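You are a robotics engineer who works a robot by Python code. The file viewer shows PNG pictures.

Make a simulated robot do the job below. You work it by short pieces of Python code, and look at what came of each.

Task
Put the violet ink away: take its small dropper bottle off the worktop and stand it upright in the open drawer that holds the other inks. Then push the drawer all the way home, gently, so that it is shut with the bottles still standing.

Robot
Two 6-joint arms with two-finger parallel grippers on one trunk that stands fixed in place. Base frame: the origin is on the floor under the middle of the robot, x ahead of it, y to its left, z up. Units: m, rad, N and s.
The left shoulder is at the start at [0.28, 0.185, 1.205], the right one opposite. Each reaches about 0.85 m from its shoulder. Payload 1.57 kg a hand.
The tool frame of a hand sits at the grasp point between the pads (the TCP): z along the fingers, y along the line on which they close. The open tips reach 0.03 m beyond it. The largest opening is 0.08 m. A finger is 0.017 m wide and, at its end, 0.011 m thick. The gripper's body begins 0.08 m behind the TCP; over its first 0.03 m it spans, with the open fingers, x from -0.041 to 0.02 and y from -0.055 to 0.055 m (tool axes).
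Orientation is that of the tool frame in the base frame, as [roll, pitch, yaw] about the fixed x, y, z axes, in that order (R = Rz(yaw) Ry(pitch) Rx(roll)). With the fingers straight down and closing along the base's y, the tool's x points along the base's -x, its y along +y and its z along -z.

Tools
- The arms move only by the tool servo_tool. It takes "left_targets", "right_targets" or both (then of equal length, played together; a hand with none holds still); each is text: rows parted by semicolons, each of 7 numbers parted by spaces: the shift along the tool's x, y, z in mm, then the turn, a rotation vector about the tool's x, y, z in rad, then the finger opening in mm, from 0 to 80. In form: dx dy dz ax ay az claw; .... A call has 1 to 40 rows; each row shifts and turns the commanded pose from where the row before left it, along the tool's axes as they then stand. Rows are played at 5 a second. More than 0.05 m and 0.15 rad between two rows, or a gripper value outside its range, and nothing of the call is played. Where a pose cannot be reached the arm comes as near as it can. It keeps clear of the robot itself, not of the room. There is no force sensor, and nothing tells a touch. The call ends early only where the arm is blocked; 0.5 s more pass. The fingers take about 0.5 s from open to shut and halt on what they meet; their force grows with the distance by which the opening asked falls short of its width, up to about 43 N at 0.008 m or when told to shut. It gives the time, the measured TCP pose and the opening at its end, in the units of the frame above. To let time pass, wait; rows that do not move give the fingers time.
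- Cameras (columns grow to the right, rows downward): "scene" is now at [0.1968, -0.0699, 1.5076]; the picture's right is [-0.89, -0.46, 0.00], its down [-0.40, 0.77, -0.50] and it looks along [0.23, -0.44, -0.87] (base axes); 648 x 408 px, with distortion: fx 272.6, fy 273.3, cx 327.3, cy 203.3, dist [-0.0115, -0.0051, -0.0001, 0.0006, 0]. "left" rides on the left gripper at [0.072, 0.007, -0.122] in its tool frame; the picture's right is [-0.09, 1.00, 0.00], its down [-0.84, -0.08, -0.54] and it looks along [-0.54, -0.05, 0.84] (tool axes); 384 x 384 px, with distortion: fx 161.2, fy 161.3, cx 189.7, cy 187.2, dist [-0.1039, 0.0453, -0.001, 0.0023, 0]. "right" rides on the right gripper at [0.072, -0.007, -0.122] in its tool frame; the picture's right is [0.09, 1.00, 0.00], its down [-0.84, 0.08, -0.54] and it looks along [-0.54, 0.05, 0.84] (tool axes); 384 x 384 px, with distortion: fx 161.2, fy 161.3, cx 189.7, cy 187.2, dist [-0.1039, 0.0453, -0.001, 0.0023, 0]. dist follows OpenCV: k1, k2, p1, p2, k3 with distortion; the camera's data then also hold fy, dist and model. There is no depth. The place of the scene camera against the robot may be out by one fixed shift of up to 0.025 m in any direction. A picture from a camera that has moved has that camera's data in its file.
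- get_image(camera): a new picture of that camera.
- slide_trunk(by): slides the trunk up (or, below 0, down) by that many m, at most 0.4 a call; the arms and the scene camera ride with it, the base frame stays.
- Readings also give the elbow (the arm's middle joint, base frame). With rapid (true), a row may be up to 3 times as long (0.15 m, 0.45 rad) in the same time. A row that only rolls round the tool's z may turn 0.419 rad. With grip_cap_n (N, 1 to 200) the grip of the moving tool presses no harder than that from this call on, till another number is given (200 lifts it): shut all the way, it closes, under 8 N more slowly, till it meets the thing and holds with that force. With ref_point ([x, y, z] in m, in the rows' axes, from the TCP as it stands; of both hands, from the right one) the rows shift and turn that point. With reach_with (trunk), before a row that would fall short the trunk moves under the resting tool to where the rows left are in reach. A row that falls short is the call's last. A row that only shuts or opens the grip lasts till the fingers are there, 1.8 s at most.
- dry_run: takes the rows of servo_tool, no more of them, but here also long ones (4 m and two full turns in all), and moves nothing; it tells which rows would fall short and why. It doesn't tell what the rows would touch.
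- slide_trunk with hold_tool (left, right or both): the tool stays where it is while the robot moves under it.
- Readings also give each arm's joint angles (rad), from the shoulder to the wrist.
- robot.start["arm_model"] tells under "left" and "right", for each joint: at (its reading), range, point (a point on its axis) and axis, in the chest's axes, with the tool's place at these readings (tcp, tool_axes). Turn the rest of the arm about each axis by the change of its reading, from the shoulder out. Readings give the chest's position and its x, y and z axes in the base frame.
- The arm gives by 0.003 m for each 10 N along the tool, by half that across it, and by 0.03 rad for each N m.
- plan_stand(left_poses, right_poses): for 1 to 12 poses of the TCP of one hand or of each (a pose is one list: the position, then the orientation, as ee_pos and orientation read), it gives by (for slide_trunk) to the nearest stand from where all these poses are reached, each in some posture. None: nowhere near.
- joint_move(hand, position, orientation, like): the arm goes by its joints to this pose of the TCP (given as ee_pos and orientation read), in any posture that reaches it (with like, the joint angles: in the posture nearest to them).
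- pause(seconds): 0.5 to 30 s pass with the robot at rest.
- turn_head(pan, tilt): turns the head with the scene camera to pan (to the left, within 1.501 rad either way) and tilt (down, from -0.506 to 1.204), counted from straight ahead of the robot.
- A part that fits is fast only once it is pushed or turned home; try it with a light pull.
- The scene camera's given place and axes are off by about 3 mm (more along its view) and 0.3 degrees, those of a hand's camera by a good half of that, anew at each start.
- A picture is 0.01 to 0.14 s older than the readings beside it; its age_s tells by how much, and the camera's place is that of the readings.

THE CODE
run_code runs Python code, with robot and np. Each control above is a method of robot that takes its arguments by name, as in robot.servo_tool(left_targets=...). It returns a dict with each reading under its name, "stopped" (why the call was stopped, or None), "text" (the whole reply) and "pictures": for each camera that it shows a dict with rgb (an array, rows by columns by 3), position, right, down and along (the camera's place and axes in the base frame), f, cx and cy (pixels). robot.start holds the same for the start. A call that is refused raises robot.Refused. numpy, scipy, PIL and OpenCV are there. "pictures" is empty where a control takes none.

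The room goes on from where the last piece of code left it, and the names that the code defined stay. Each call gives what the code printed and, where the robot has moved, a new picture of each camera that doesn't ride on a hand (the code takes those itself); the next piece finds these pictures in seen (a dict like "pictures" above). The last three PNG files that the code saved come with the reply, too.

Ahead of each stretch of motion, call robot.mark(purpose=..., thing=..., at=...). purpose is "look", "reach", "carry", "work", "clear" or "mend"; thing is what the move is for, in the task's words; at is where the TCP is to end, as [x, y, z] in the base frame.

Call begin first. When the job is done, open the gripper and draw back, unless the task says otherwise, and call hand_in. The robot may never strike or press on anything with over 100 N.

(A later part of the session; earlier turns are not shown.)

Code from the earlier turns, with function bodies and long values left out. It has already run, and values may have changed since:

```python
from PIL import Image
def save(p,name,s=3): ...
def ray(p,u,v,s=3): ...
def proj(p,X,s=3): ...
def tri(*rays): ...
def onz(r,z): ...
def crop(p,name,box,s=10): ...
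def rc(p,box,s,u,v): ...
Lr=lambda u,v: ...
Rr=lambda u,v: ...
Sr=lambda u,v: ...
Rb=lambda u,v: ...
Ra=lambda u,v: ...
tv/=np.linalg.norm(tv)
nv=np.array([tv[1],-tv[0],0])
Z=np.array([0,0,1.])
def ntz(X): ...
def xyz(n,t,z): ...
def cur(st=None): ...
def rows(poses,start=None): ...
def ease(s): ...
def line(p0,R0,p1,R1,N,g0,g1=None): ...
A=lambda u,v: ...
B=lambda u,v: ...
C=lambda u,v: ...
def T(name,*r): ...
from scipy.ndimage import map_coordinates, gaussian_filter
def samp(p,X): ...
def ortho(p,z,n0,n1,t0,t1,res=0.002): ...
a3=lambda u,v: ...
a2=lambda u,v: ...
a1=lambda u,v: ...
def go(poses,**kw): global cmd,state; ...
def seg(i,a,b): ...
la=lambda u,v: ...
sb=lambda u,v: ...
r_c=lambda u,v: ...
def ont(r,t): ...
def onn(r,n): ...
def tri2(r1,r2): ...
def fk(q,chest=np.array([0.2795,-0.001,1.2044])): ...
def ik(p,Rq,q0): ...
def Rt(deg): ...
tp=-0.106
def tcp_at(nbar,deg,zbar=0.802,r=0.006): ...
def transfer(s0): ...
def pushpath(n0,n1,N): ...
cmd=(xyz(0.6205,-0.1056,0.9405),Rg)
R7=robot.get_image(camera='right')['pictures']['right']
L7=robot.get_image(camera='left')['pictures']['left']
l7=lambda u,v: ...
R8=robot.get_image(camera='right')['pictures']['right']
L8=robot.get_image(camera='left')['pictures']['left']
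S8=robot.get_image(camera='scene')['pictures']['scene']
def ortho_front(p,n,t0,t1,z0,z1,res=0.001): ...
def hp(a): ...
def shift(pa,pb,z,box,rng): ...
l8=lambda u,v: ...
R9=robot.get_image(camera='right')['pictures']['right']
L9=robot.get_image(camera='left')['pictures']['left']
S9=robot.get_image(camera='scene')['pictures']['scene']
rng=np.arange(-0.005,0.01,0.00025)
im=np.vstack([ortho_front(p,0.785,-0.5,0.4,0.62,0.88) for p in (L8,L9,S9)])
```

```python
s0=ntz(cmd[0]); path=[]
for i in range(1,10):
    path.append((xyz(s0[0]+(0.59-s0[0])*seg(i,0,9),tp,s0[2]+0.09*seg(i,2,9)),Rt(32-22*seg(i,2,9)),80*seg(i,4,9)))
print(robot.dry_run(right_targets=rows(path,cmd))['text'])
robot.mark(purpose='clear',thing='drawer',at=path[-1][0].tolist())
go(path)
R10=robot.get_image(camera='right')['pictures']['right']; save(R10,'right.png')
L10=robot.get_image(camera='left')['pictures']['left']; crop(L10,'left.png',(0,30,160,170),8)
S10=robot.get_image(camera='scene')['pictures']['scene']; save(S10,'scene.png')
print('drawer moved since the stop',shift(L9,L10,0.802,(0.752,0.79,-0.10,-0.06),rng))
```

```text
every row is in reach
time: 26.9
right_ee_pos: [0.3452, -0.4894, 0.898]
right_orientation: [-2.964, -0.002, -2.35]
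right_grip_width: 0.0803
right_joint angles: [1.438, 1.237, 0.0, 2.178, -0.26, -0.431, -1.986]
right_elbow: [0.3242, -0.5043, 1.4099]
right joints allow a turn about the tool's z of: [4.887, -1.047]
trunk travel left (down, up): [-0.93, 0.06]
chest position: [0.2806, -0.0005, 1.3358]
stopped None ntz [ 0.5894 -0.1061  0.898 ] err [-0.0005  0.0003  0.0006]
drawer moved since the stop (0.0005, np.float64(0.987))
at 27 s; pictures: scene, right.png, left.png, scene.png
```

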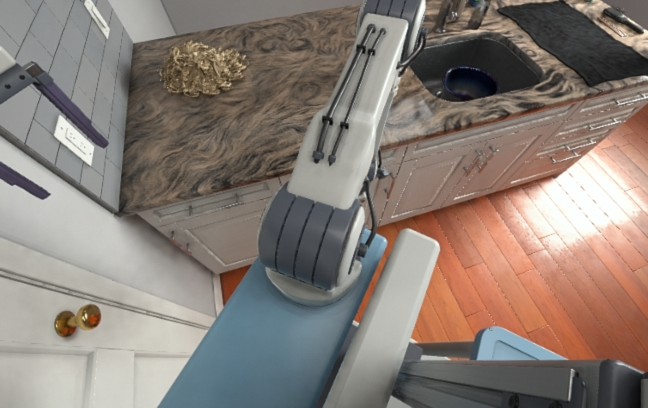

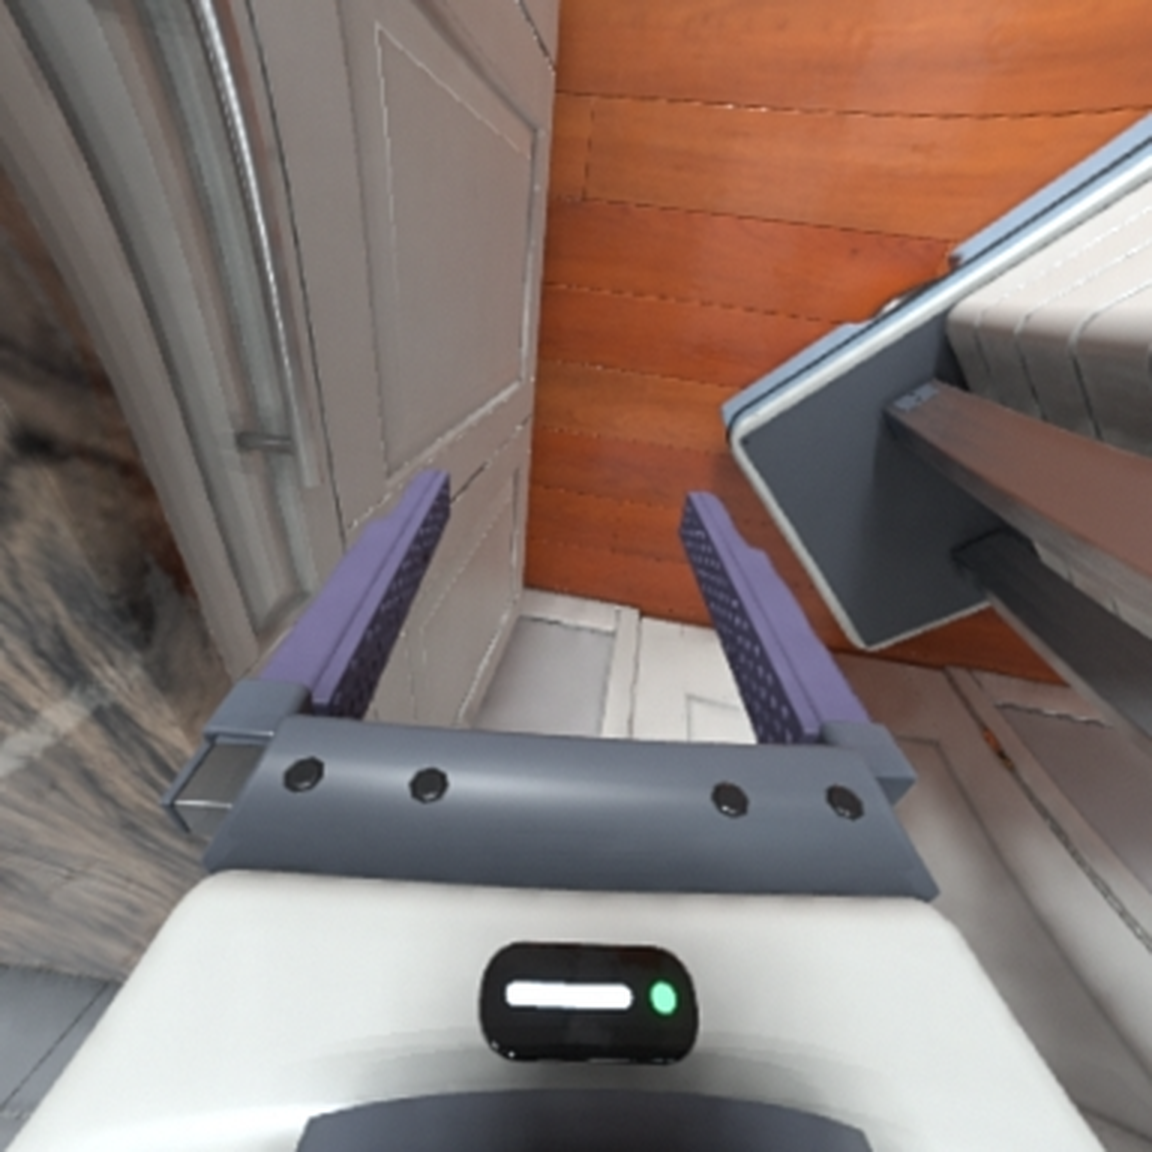

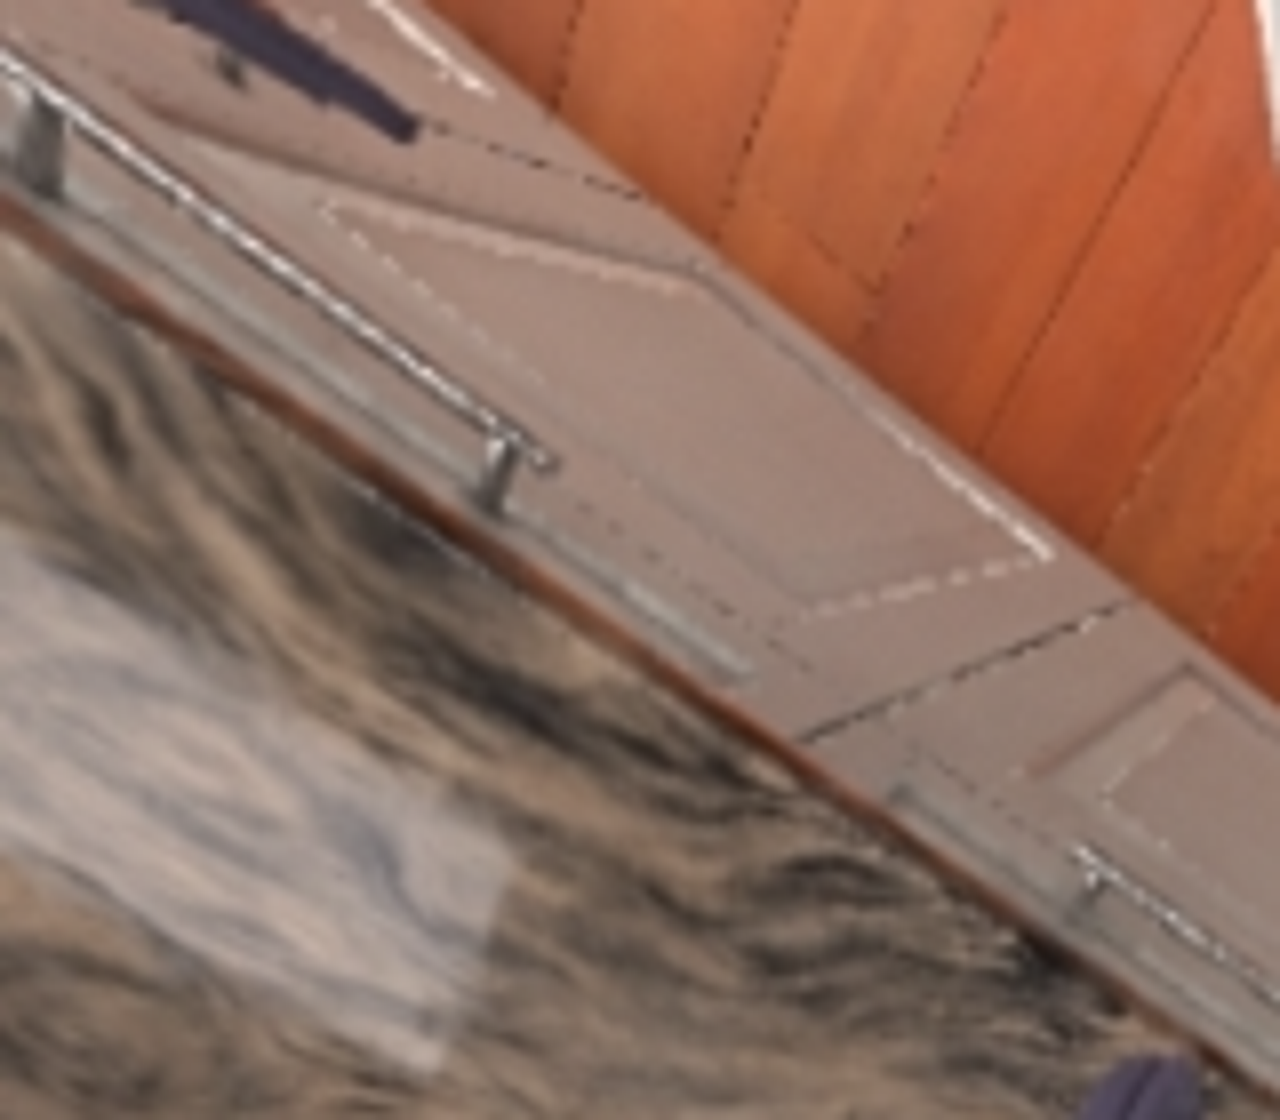

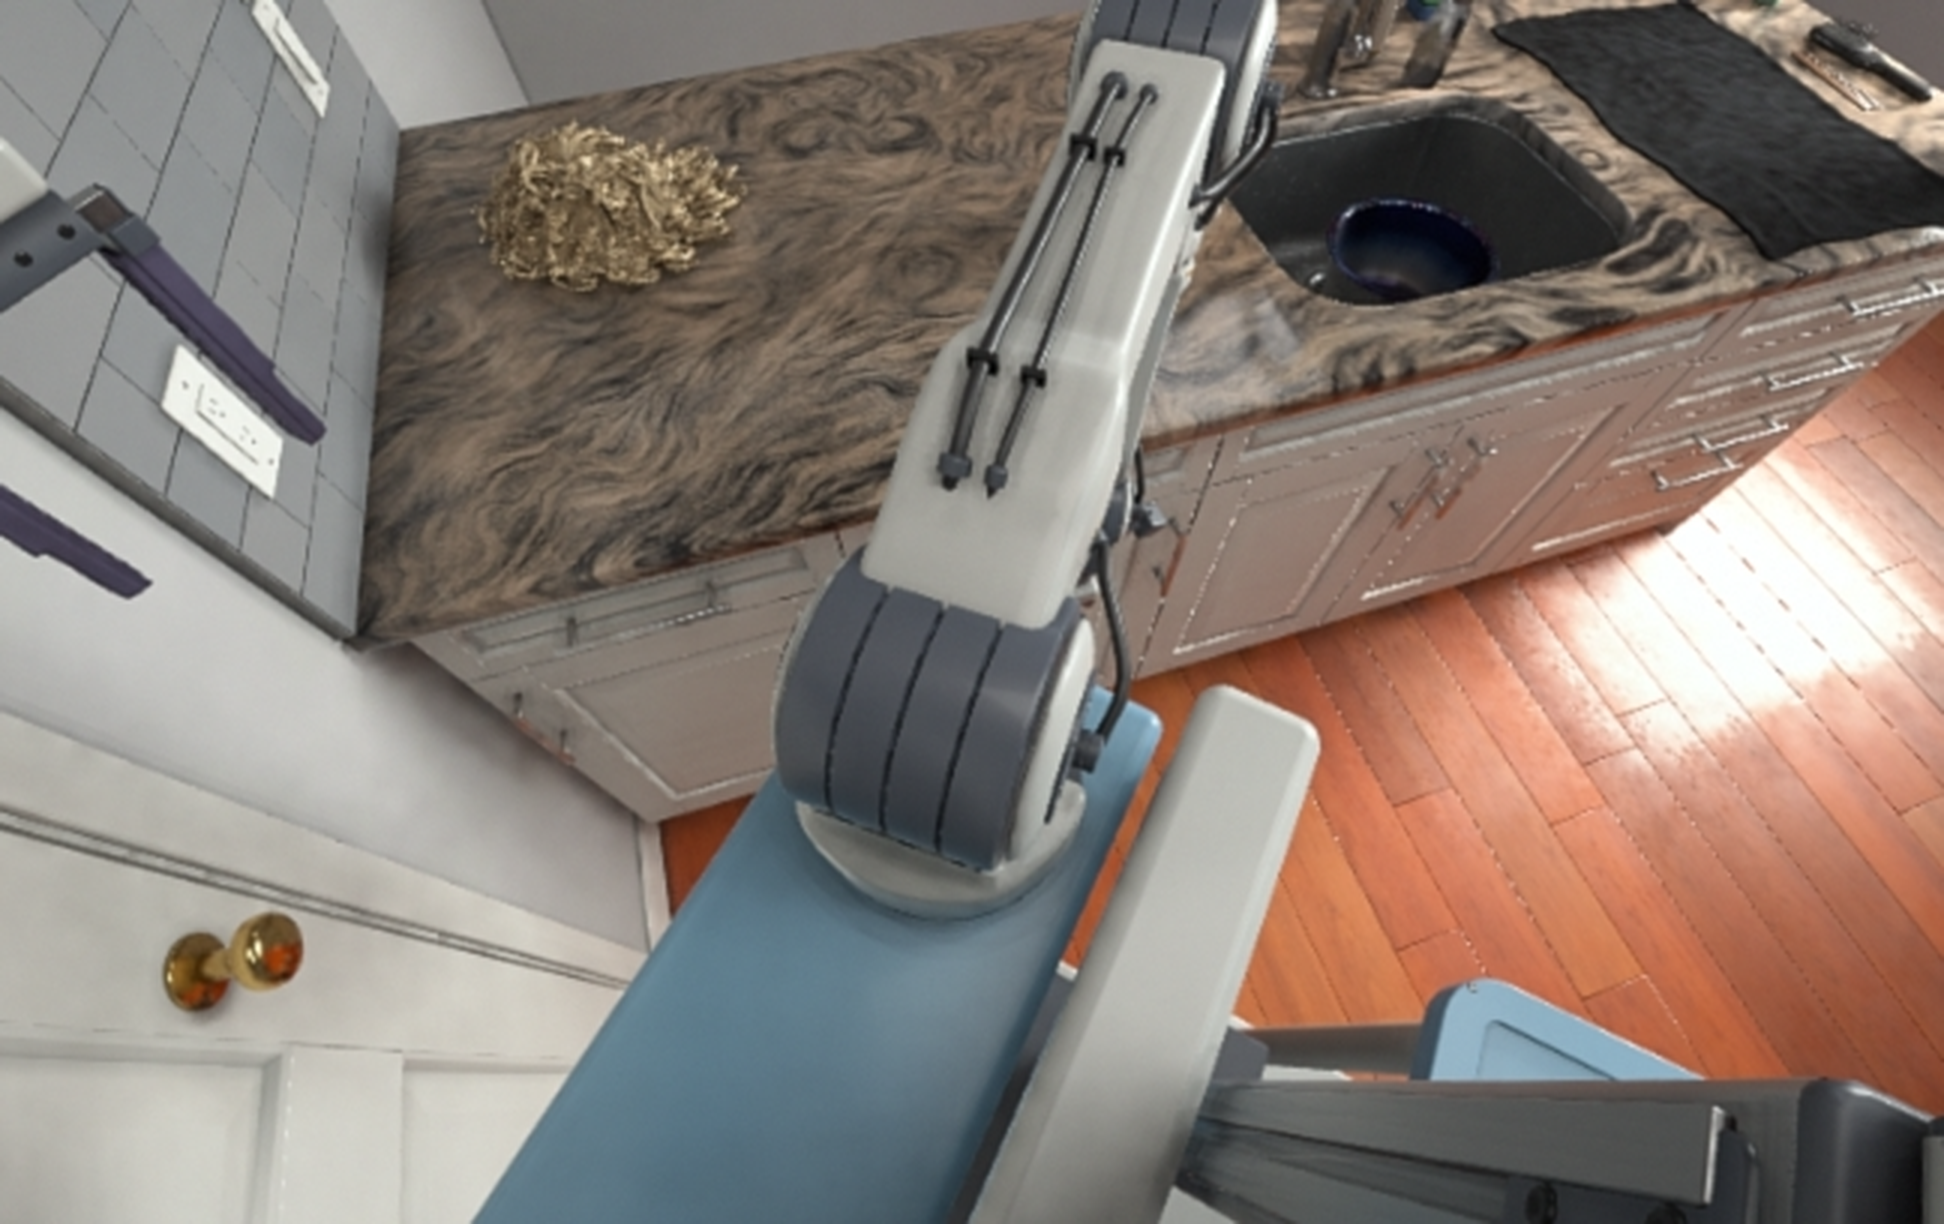

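Request:
hand_in()

```text
Handed in.
```

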